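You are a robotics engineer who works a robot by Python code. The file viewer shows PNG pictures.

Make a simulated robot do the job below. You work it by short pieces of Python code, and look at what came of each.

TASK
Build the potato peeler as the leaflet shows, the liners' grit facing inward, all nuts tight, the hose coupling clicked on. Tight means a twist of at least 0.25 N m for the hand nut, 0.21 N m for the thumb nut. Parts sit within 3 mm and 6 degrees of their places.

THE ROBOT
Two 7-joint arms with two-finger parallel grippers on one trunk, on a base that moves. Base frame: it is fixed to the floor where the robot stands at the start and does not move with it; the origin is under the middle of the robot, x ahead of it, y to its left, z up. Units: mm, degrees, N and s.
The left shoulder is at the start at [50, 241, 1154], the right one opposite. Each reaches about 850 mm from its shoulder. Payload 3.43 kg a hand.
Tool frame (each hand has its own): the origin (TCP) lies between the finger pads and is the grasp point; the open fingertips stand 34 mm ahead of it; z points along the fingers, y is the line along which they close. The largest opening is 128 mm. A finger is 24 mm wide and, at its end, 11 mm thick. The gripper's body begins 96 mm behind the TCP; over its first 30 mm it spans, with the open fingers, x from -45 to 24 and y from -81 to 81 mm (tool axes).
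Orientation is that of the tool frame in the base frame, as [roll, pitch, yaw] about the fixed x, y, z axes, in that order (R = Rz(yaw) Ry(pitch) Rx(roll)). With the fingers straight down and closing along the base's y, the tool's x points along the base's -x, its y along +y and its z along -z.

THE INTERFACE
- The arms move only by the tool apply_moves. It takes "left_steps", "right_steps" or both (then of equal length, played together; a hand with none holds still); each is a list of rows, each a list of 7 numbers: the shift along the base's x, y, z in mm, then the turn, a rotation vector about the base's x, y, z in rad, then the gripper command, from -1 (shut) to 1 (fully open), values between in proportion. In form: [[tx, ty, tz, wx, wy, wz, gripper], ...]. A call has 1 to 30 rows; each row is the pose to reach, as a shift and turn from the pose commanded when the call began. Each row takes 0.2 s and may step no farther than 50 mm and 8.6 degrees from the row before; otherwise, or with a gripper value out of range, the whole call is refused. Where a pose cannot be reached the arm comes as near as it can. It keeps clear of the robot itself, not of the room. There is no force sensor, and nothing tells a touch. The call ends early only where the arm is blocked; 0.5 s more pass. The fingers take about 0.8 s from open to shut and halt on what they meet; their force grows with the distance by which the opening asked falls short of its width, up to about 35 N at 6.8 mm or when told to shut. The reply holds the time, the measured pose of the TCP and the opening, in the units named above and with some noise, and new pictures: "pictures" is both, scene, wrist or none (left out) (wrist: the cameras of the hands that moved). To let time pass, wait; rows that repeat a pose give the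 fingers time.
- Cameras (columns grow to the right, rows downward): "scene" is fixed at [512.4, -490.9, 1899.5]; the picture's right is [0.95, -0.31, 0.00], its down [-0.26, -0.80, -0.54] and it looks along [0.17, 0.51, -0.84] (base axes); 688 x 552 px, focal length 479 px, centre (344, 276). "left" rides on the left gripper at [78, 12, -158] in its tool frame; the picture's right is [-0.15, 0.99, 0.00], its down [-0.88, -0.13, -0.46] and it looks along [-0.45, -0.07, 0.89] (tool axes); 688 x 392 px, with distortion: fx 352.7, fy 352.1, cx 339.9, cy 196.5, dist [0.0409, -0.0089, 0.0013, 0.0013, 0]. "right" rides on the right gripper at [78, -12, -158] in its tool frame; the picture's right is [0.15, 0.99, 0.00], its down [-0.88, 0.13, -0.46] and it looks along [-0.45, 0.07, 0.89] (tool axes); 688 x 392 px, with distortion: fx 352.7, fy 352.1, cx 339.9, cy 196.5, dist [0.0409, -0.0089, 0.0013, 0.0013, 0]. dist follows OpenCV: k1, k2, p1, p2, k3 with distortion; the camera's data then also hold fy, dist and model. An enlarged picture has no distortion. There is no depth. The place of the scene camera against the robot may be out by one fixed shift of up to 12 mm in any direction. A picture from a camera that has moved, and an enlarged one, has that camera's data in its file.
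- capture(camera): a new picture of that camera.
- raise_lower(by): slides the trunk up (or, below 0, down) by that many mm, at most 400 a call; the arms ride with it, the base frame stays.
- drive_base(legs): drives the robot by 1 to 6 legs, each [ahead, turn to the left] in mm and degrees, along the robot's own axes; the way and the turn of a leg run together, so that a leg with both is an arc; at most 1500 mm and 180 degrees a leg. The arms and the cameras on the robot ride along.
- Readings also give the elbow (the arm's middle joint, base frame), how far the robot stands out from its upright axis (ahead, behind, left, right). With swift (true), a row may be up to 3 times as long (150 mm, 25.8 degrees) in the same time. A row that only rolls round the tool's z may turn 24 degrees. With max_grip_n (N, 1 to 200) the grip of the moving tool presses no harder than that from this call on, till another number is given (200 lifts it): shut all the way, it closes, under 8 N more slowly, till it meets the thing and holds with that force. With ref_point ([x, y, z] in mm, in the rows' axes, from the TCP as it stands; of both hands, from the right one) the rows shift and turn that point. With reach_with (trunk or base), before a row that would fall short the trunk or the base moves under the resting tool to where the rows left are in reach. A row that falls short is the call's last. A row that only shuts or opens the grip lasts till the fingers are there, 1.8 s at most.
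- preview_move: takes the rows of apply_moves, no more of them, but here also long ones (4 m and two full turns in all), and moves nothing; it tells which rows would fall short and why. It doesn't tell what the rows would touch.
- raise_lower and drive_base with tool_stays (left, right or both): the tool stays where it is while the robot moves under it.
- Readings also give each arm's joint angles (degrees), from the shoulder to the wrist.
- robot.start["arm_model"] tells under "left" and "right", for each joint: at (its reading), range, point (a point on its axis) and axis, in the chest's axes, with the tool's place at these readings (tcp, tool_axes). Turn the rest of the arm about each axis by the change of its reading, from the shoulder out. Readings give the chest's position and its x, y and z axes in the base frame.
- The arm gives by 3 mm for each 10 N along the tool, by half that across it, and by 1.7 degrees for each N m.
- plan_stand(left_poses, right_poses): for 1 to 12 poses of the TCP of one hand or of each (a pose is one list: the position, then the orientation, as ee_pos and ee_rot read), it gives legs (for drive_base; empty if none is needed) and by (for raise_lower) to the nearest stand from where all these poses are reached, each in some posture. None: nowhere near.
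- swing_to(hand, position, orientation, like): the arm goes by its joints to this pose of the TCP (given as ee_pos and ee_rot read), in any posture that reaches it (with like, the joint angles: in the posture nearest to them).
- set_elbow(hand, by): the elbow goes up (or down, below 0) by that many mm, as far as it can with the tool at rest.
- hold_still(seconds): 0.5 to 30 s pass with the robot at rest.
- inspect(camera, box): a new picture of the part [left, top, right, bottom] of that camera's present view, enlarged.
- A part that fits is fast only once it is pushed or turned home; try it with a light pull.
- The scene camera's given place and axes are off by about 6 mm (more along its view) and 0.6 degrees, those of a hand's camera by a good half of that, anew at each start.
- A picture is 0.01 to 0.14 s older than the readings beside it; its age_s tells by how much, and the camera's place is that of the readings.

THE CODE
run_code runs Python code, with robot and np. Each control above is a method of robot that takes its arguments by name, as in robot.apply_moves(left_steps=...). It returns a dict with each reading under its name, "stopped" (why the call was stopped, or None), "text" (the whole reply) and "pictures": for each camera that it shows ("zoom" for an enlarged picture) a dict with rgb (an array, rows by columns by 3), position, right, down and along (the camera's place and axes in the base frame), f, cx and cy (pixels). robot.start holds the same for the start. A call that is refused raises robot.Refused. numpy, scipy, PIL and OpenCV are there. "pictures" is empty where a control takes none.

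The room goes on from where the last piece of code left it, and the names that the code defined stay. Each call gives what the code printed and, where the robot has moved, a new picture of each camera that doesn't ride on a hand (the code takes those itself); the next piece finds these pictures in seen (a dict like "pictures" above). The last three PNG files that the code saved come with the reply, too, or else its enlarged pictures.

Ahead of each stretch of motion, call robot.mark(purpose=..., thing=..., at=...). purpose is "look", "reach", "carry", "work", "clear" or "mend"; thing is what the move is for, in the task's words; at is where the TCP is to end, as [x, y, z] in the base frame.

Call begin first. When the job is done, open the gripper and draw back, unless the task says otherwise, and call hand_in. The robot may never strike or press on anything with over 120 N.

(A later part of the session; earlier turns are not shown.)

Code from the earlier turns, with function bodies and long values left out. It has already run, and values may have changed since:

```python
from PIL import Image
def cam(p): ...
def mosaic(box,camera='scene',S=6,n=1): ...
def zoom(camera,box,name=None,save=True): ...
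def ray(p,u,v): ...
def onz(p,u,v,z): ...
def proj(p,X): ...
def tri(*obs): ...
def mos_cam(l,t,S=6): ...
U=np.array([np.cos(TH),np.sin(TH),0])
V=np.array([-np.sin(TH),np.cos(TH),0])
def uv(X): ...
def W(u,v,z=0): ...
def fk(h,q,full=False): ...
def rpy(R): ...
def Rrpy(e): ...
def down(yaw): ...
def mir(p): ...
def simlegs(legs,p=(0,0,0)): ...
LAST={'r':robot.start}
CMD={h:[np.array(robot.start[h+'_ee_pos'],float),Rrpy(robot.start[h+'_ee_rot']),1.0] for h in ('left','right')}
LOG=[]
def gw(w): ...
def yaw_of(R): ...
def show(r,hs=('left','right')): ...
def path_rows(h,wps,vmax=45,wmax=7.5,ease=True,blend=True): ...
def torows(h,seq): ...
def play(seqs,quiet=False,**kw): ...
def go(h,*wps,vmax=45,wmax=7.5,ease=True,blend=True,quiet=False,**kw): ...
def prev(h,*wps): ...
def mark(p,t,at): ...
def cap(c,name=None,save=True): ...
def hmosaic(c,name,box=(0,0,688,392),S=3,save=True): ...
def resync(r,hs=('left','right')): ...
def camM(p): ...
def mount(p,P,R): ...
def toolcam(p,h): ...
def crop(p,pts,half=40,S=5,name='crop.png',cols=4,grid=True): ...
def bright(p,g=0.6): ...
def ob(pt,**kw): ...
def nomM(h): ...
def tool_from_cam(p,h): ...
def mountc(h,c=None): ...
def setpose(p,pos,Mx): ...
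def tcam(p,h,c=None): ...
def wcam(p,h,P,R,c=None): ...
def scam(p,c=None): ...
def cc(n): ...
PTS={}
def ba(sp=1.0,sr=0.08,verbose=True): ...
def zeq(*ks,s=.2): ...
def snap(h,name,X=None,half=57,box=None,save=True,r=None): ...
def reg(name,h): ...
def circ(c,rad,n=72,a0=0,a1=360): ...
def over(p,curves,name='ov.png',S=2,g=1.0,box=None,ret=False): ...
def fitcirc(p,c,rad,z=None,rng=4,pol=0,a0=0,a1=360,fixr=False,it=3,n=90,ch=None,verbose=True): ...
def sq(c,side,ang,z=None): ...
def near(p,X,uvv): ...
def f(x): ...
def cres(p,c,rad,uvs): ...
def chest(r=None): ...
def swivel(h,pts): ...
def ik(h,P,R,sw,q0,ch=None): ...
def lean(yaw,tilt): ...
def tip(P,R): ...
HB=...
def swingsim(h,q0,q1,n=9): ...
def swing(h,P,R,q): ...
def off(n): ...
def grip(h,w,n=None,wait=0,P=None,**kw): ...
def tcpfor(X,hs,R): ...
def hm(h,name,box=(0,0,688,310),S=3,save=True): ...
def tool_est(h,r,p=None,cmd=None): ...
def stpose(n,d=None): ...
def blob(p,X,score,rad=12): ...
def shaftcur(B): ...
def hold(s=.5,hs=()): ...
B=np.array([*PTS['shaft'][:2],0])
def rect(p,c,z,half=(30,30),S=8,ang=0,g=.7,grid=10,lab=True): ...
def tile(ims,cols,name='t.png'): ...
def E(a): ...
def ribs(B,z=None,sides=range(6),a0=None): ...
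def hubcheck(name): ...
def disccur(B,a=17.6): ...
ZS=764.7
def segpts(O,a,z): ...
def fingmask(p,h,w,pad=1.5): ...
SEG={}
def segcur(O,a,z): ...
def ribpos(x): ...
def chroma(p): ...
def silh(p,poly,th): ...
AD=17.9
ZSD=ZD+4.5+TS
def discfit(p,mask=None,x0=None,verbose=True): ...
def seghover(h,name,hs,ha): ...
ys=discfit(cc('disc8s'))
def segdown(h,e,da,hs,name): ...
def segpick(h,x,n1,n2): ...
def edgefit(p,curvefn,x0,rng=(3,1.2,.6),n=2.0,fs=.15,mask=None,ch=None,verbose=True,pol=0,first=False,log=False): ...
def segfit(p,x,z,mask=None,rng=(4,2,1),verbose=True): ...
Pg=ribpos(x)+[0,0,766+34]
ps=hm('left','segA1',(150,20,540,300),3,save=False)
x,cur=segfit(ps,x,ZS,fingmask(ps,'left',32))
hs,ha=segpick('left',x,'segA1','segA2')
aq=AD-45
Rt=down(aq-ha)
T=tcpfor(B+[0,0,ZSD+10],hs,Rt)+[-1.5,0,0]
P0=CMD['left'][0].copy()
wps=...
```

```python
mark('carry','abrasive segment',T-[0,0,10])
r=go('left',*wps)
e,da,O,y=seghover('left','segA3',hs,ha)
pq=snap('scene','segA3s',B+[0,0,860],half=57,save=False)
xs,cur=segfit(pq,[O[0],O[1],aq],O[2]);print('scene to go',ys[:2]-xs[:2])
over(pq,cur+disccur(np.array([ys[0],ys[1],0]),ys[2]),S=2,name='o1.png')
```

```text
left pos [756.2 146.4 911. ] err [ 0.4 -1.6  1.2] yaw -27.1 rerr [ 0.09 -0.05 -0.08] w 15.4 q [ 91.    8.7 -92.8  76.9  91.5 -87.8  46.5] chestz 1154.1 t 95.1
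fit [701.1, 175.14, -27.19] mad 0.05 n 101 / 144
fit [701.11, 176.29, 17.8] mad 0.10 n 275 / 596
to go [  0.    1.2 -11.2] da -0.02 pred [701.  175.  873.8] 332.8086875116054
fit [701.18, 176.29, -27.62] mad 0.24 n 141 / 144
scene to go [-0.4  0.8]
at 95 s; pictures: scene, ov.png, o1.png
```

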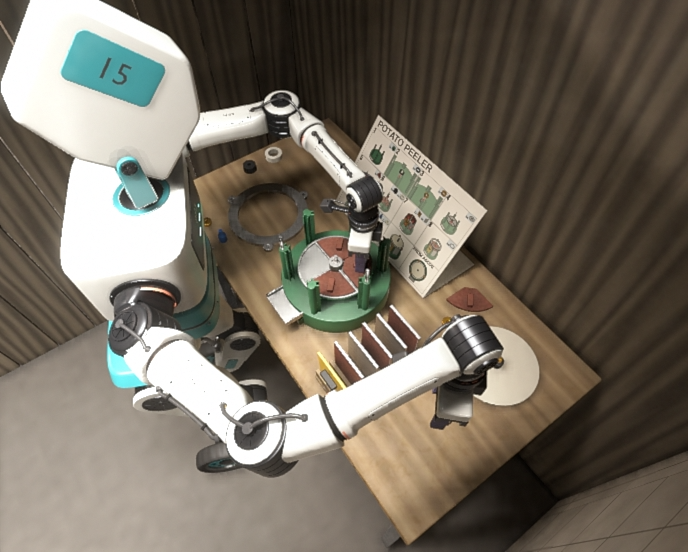

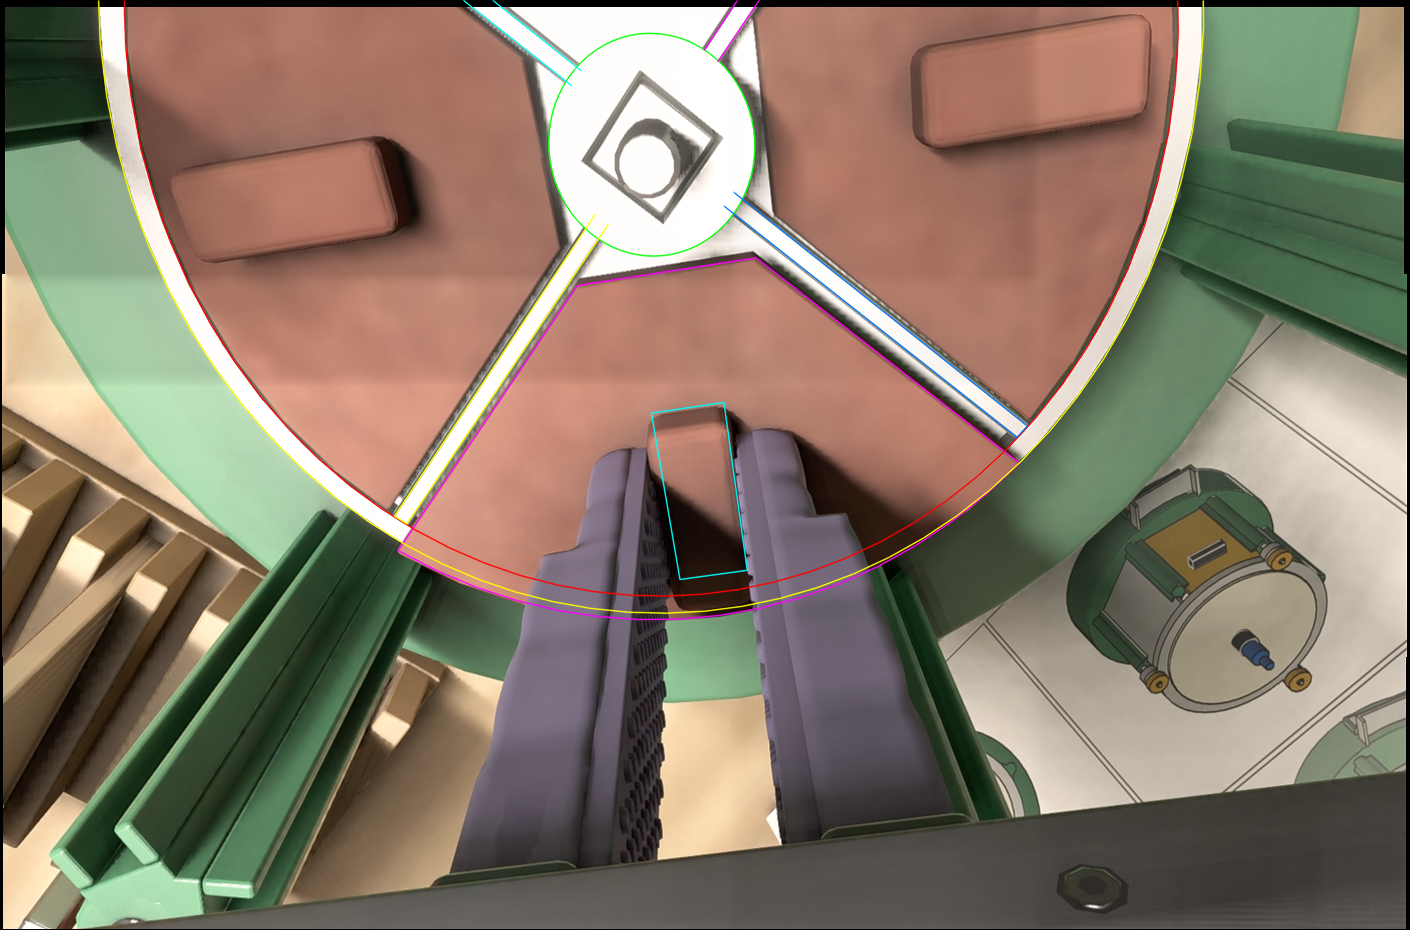

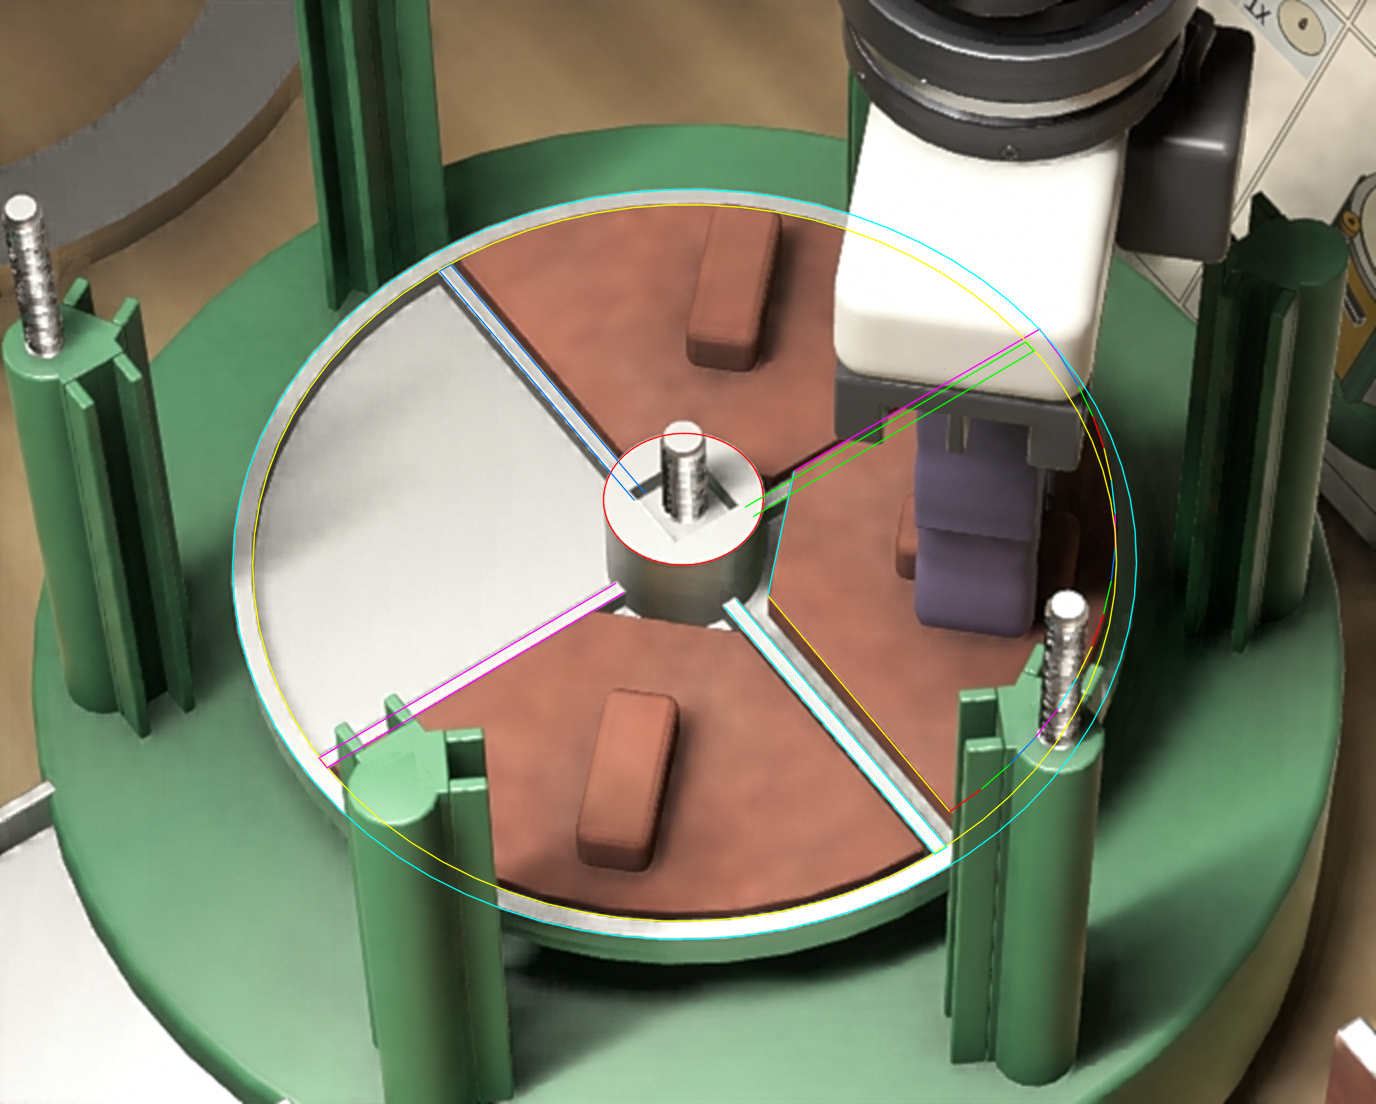

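```python
pq=segdown('left',[-0.1,1.0,-11],-0.1,hs,'segA4s')
xs,cur=segfit(pq,[ys[0],ys[1],aq],ZSD,rng=(2,1.2,.6))
over(pq,segcur(ys[:2],ys[2]-45,ZSD)[:1],S=3,box=(300,130,620,480),name='o1.png')
c=onz(cc('C2'),1024,180,775);print(c)
SEG['D'],cur=segfit(cc('C2'),[c[0]+64*.45,c[1]+64*.89,-117],ZS,rng=(6,3,2,1))
over(cc('C2'),cur,S=3,box=(860,80,1180,270));print(ribpos(SEG['D']),uv(ribpos(SEG['D'])))
```

```text
left pos [754.8 148.4 900.8] err [-0.8 -0.5  2.6] yaw -27.1 rerr [ 0.09 -0.05  0.02] w 15.4 q [ 89.9   9.  -93.2  77.3  90.6 -87.   46.6] chestz 1154.1 t 96.1
fit [700.59, 178.23, -27.54] mad 0.17 n 134 / 144
[1028.5   17.1  775. ]
fit [1058.83, 75.73, -117.51] mad 0.24 n 138 / 144
[1029.3   19.     0. ] [ 989.8 -282.8]
at 96 s; pictures: scene, o1.png, ov.png
```

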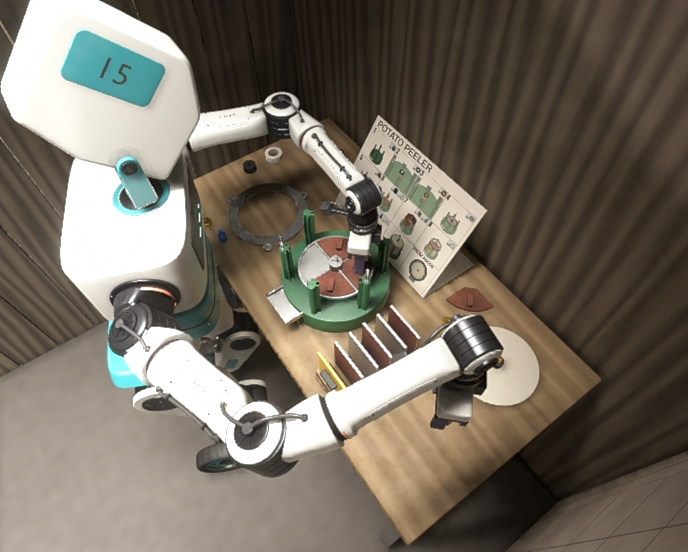

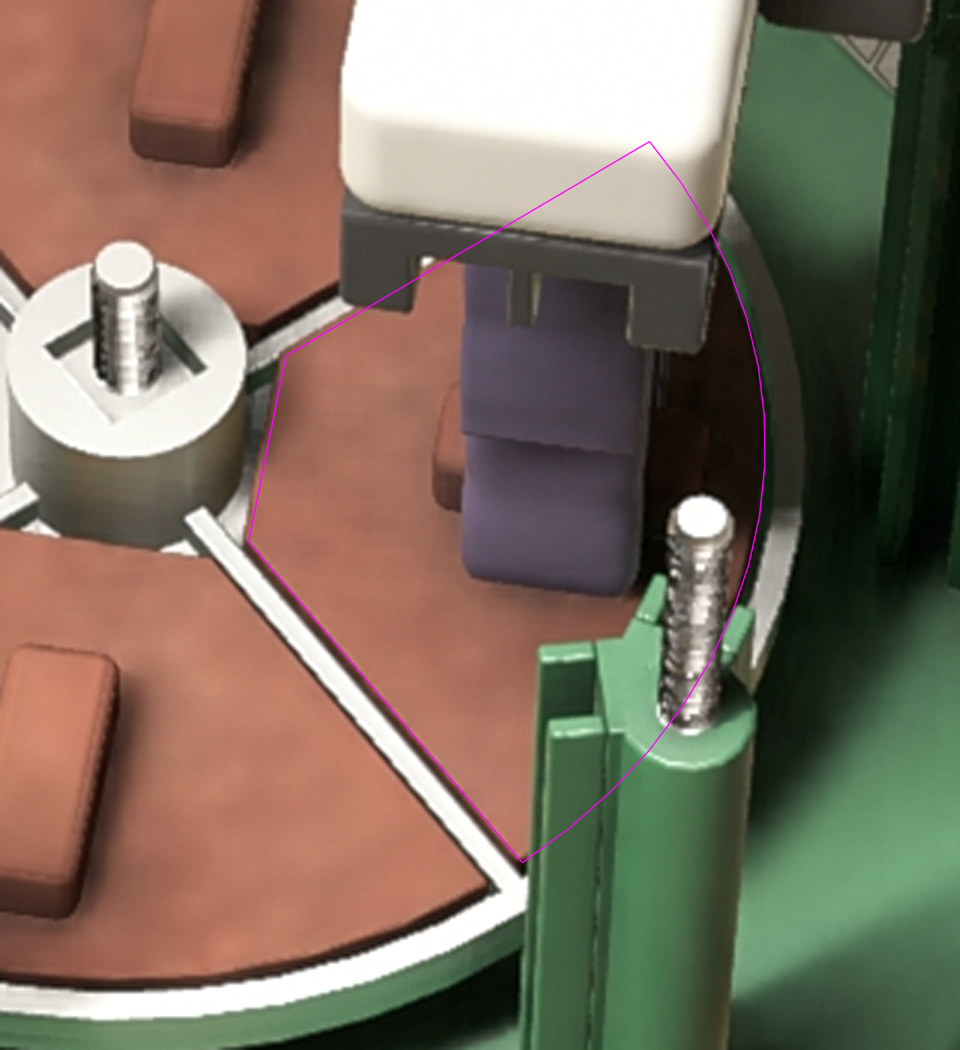

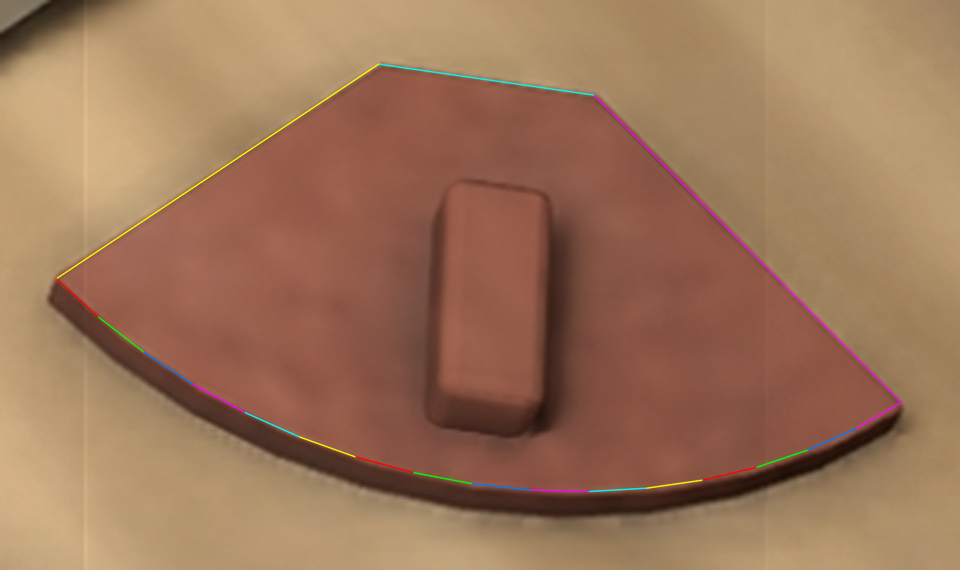

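```python
mark('clear','abrasive segment',[800,290,1075])
grip('left',32,quiet=True)
P0=CMD['left'][0].copy()
r=go('left',(P0+[0,0,80],None,None),(P0+[8,30,160],None,45),(np.array([800,290,1075]),-40,72))
mark('reach','abrasive segment',ribpos(SEG['D'])+[0,0,800])
def drive(legs,**kw):
    r0=LAST['r'];c0,R0=chest(r0)
    r=robot.drive_base(legs=[[float(a),float(b)] for a,b in legs],**kw)
    LAST['r']=r;LOG.append((r['t'],None,{k:v for k,v in r.items() if k!='pictures'}))
    for h in ('left','right'):
        CMD[h][0],CMD[h][1]=tool_est(h,r)
    print(r['text']);print('robot uv',uv(np.array(r['chest position'])))
    return r
r=drive([[0,39.4]])
pq=snap('scene','s',B+[0,0,860],half=57)
cap('right','f')
```

```text
left pos [ 800.7  290.7 1075. ] err [0.7 0.7 0. ] yaw -40.0 rerr [ 0.08 -0.06  0.  ] w 74.3 q [ 106.2   26.4  -85.7   76.1  101.5 -104.4   17.2] chestz 1150.5 t 99.2
t: 101.6
left_ee_pos: [617.8, 606.7, 1076.4]
left_ee_rot: [-179.8, 0.2, 179.6]
left_width: 71.6
left_joint angles: [106.0, 26.5, -85.5, 76.2, 101.7, -104.4, 17.2]
left_elbow: [335.5, 677.2, 1232.1]
right_ee_pos: [947.1, 123.1, 1086.2]
right_ee_rot: [179.8, 0.2, -167.8]
right_width: 49.5
right_joint angles: [114.1, 53.0, -97.5, 64.1, -82.1, 106.9, -146.8]
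right_elbow: [731.4, -67.5, 1230.3]
trunk travel left (down, up): [-323.0, 78.0]
robot x, y, heading: [271.8, 196.3, 34.2]
stands out: [576.0, 280.0, 426.0, 539.0]
chest position: [270.0, 195.5, 1150.5]
chest axes: [[0.8278, 0.561, 0.0], [-0.561, 0.8278, 0.0004], [0.0002, -0.0004, 1.0]]
robot uv [315.4 108. ]
at 102 s; pictures: scene, s.png, f.png
```

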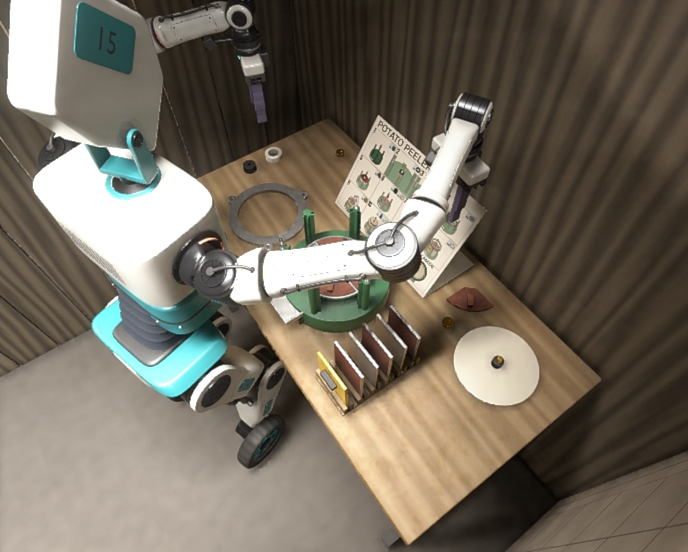

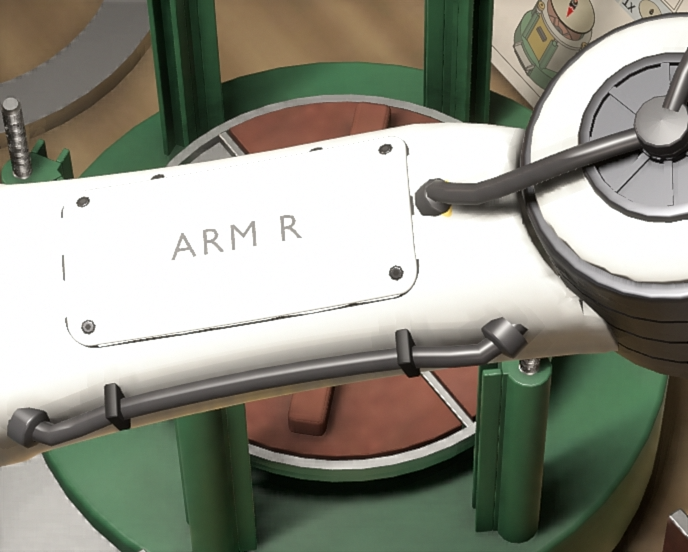

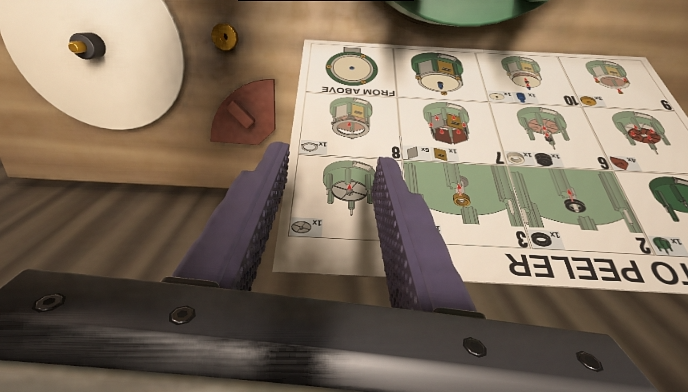

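```python
pf=hm('right','R5',(40,20,688,300),3,save=False)
Image.fromarray(pf['rgb'][::-1,::-1]).save('r5.png')
pz=hm('right','R5b',(390,40,670,165),6,save=False);Image.fromarray(pz['rgb'][::-1,::-1]).save('r5b.png')
S=3
tr=tri((pf,(272-40)*3,(273-20)*3),(cc('CL'),972,632));br=tri((pf,(304-40)*3,(40-20)*3),(cc('CL'),591,1158))
print(uv(tr[0]),tr,uv(br[0]),br)
x,cur=segfit(pf,SEG['D'],ZS);
```

```text
[1043.2 -200.8] (array([1056.3,  113. , 1024.3]), array([0., 0.])) [ 893.7 -202.9] (array([914. ,  67.3, 763.5]), array([0.7, 0.7]))
fit [1059.16, 75.13, -118.05] mad 0.16 n 144 / 144
at 102 s; pictures: r5.png, r5b.png
```

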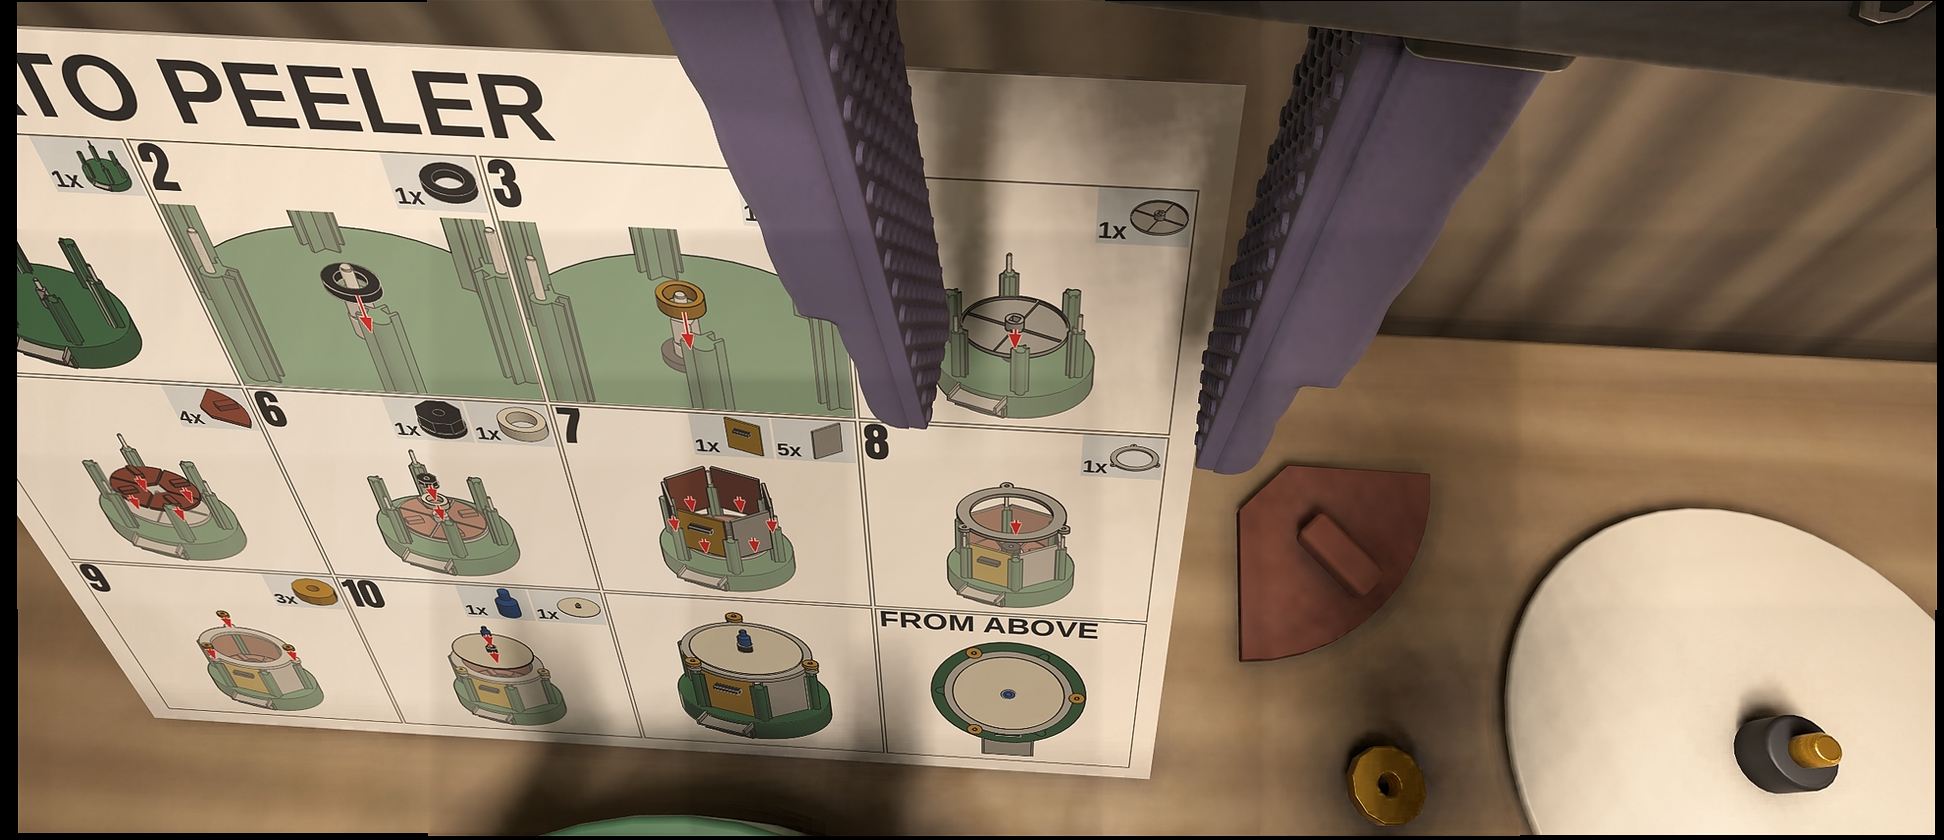

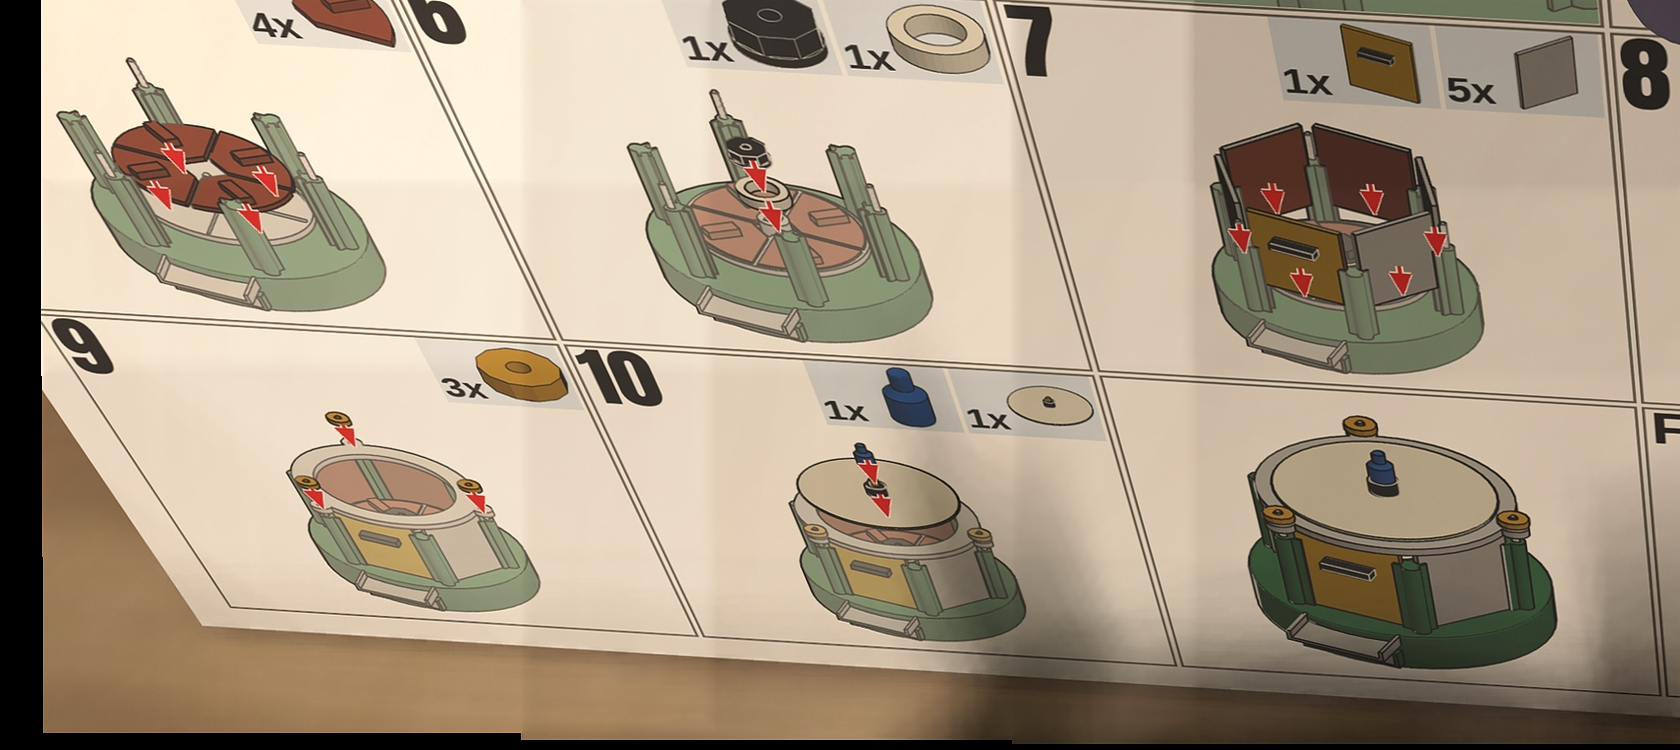

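```python
SEG['D']=x;Rg=lean(x[2],-7)
tp=np.array([x[0],x[1],0])+E(x[2])*66+[0,0,ZS+2.7]
Pg=tip(tp,Rg);X=Pg+HB@Rg.T;print(Pg,'max v',(X[X[:,2]>850]@V).max(),'max u',(X@U).max())
wps=[(np.array([965,30,1050]),-45,40),(Pg+[-25,-40,150],lean(-105,-5),34),(Pg+[-3,-6,50],Rg,32)]
prev('right',*wps,(Pg,None,None))
mark('reach','abrasive segment',Pg)
r=go('right',*wps)
ps=hm('right','segD1',(150,20,540,300),3,save=False)
x,cur=segfit(ps,x,ZS,fingmask(ps,'right',34))
over(ps,segcur(x[:2],x[2],ZS),S=1);print(off('segD1'))
snap('scene','s',Pg+[0,0,150],half=80)
```

```text
[1026.2   13.2  801.1] max v -214.99558931582334 max u 1057.6433546515927
every row is in reach
right pos [1021.7    5.7  851.8] err [-1.5 -1.5  0.7] yaw -117.8 rerr [0.   0.   0.25] w 32.9 q [  88.7   62.8 -103.7   50.9  -76.2   72.9  -42.1] chestz 1151.7 t 106.9
fit [1057.24, 74.15, -117.78] mad 0.07 n 114 / 144
(array([-1.2, -1.1,  0.5]), array([-0. , -0. ,  0.3]))
at 107 s; pictures: scene, ov.png, s.png
```

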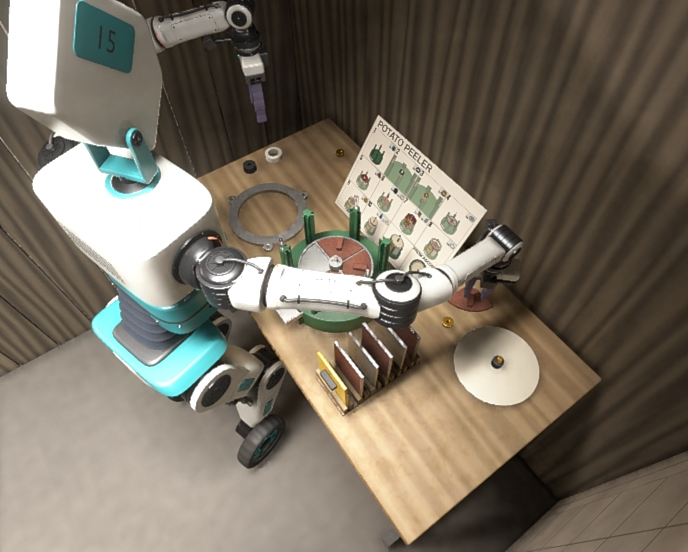

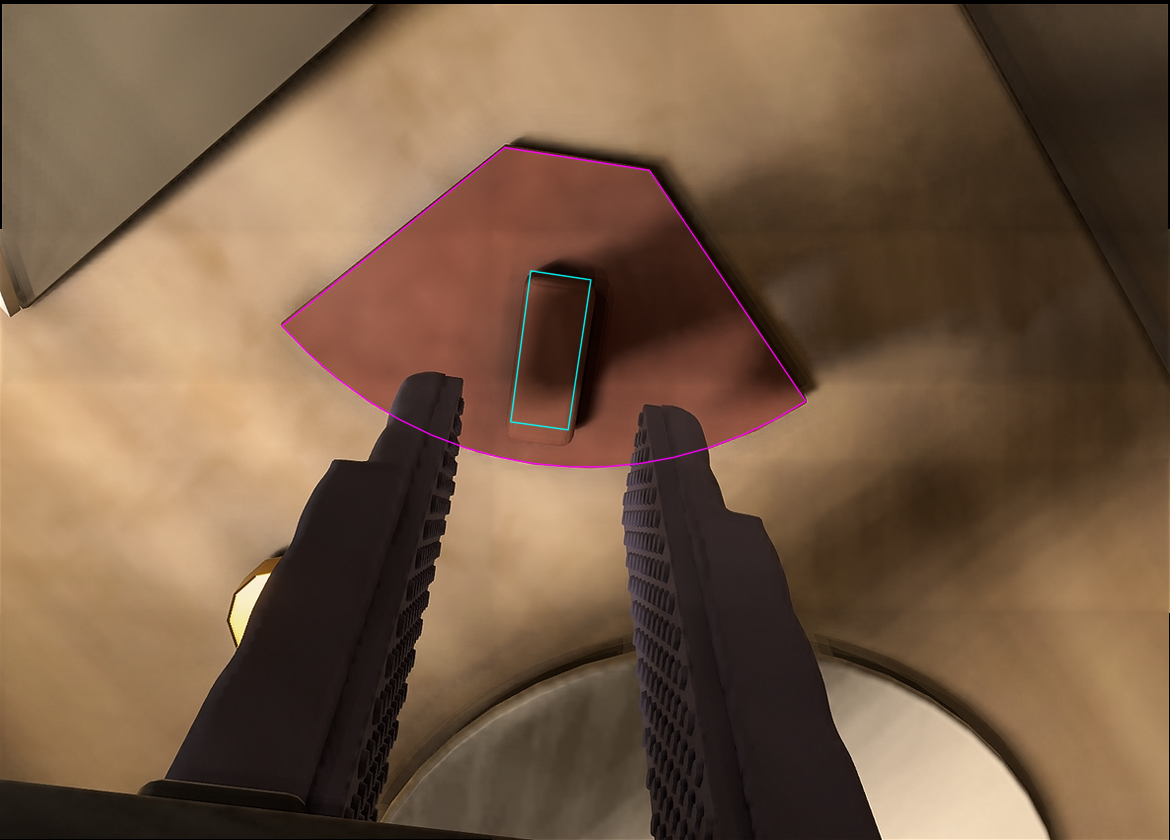

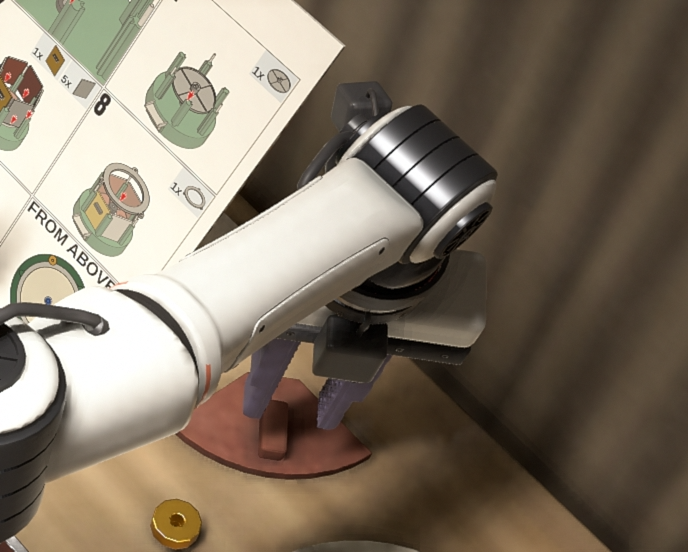

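```python
d,dr=off('segD1');Rg=lean(x[2]-.2,-7)
tp=np.array([x[0],x[1],0])+E(x[2])*65+[0,0,ZS+1.8]
Pg=tip(tp,Rg)-.6*d
go('right',(Pg+[-1,-2,22],Rg,None),(Pg,None,None),vmax=25,quiet=True)
r=grip('right',0,n=25)
ps=hm('right','segD2',(130,20,560,310),3,save=False)
x,cur=segfit(ps,x,ZS,fingmask(ps,'right',16))
P,R=stpose('segD2');hs=R.T@(np.array([x[0],x[1],ZS])-P);ha=(x[2]-yaw_of(R));print('origin in tool',hs,'angle',ha,off('segD2'))
over(ps,segcur(x[:2],x[2],ZS),S=1,name='o2.png')
aq=AD+135;Rt=lean(aq-ha,-7)
T=tcpfor(B+[0,0,ZSD+10],hs,Rt)
P0=CMD['right'][0].copy()
wps=[(P0+[-8,-14,70],None,None),(P0+[-70,-40,200],lean(-130,-7),None),(np.array([800,90,1062]),lean(-175,-7),None),(np.array([T[0]+14,T[1]-8,1056]),Rt,None),(T+[5,-3,80],None,None),(T+[0,0,30],None,None),(T,None,None)]
prev('right',*wps)
X=T-[0,0,10]+HB@Rt.T;print(np.c_[np.linalg.norm(X[:,:2]-PTS['studFL'][:2],axis=1),X[:,2]][np.linalg.norm(X[:,:2]-PTS['studFL'][:2],axis=1)<45])
print('stud in tool',Rt.T@(PTS['studFL']-T+[0,0,10]))
```

```text
right pos [1026.4   13.   803.5] err [ 0.7 -0.7  3.6] yaw -117.8 rerr [-0.   -0.    0.18] w 15.5 q [  81.5   58.6 -102.9   45.   -73.6   67.6  -44.5] chestz 1152.2 t 110.3
fit [1057.45, 74.26, -117.75] mad 0.19 n 103 / 144
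origin in tool [63.7 -0.7 46.7] angle 0.11987298493035325 (array([ 0. , -0.6,  3.3]), array([-0. , -0. ,  0.1]))
every row is in reach
[[  36.9  993.5]
 [  34.6 1032.2]
 [   7.   999.9]
 [   9.9 1039.6]
 [  23.1 1129.9]]
stud in tool [ -42.7   31.4 -102.1]
at 110 s; pictures: scene, o2.png
```

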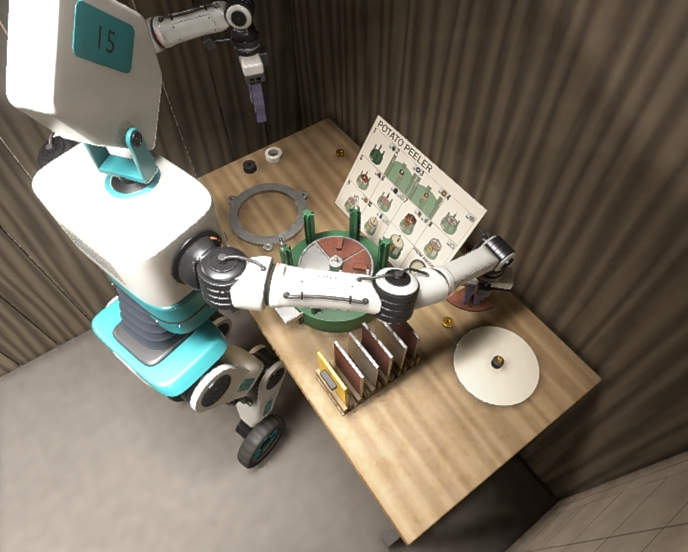

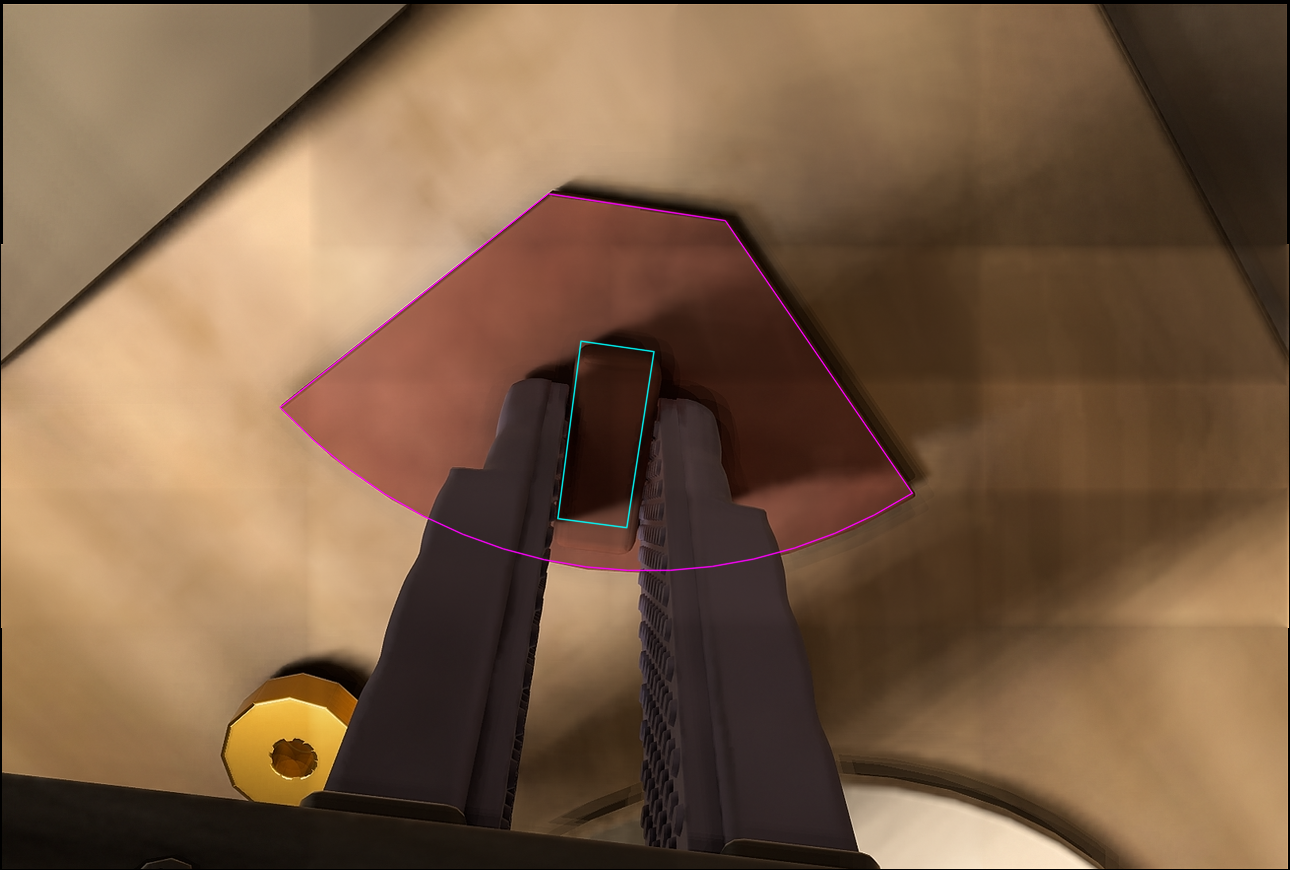

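```python
mark('carry','abrasive segment',T-[0,0,10])
r=go('right',*wps,vmax=40)
e,da,O,y=seghover('right','segD3',hs,ha)
```

```text
right pos [638.  206.6 911.6] err [-1.4 -1.1  0.4] yaw 152.9 rerr [ 0.22 -0.    0.14] w 15.4 q [ 106.5   49.6 -108.7  137.9  -91.    83.9  148.2] chestz 1151.5 t 115.1
fit [700.26, 176.38, 153.6] mad 0.16 n 99 / 144
fit [698.98, 177.62, 17.64] mad 0.21 n 252 / 596
to go [ -1.3   1.2 -10.4] da -0.96 pred [699.9 176.1 873. ] 152.95153682846785
at 115 s; pictures: scene, ov.png
```

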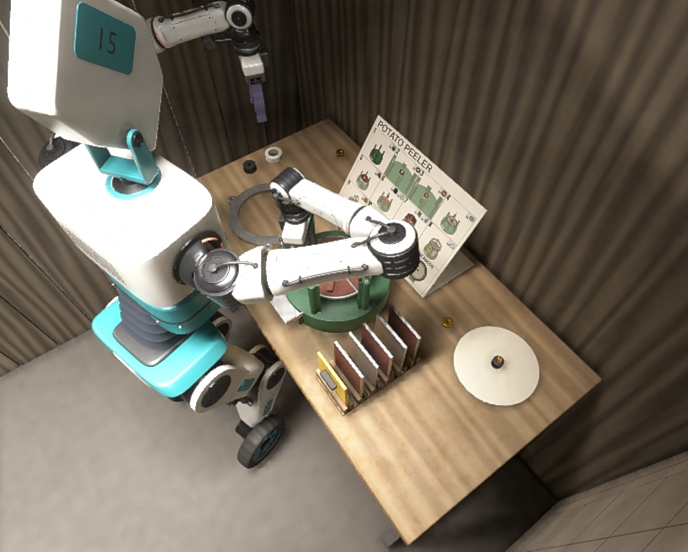

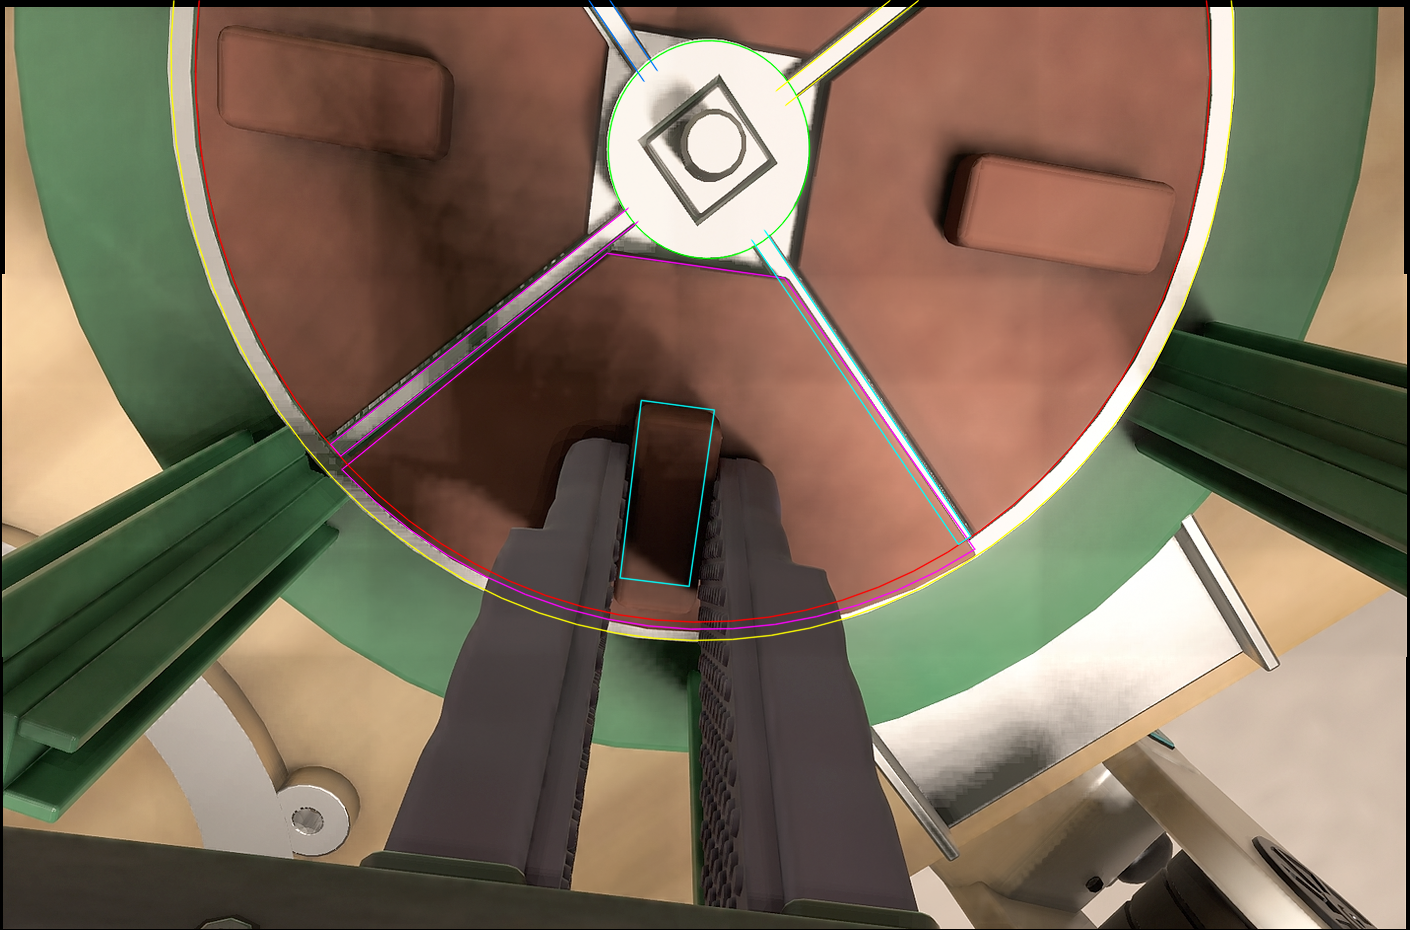

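```python
pq=segdown('right',[-1.2,1.2,-10.4],-0.7,hs,'segD4s')
e,da,O,y=seghover('right','segD4',hs,ha)
```

```text
right pos [638.6 209.  903.8] err [ 0.1 -0.7  3.6] yaw 152.2 rerr [ 0.61 -0.55  0.22] w 15.6 q [ 105.4   48.9 -109.3  138.   -93.2   83.3  149.8] chestz 1151.5 t 116.3
fit [700.96, 178.2, 152.77] mad 0.13 n 98 / 144
fit [699.42, 177.39, 17.61] mad 0.09 n 273 / 596
to go [-1.5 -0.8 -3.4] da -0.16 pred [700.1 177.9 866. ] 152.3564265307254
at 116 s; pictures: scene, ov.png
```

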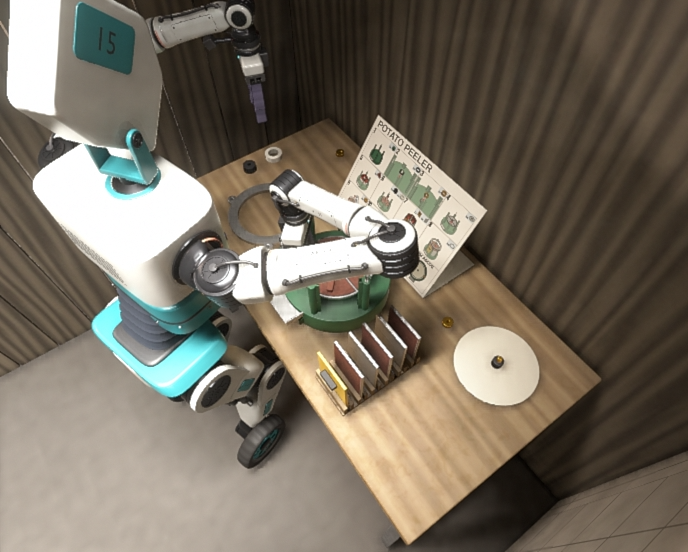

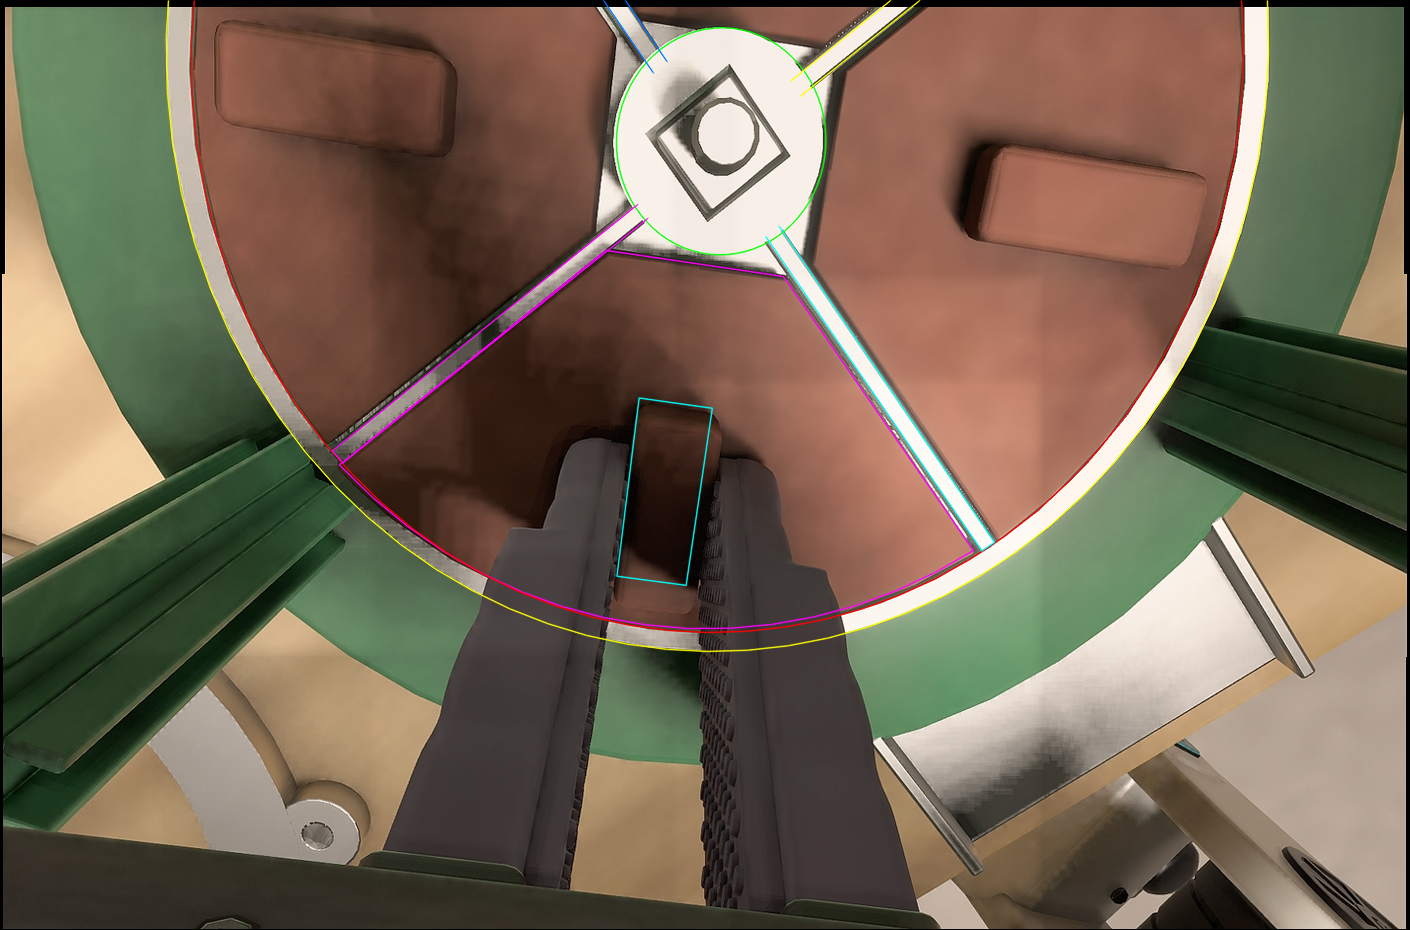

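```python
mark('mend','abrasive segment',CMD['right'][0])
P0=CMD['right'][0].copy()
r=go('right',(P0+[-0.5,-0.2,4.5],None,None),(P0+[-1.6,-0.7,4.5],None,None),(P0+[-1.6,-0.7,0],None,None),vmax=2.5,ease=False,blend=False)
e,da,O,y=seghover('right','segD5',hs,ha)
```

```text
right pos [637.1 207.6 901.4] err [ 0.2 -1.4  1.2] yaw 152.4 rerr [0.18 0.13 0.33] w 15.5 q [ 105.    49.1 -109.3  137.7  -92.8   83.3  149.3] chestz 1151.5 t 117.5
fit [698.04, 175.93, 152.24] mad 0.13 n 95 / 144
fit [698.67, 177.03, 18.02] mad 0.09 n 298 / 596
to go [ 0.6  1.1 -0.9] da 0.77 pred [698.  176.5 863.5] 152.4671425752947
at 117 s; pictures: scene, ov.png
```

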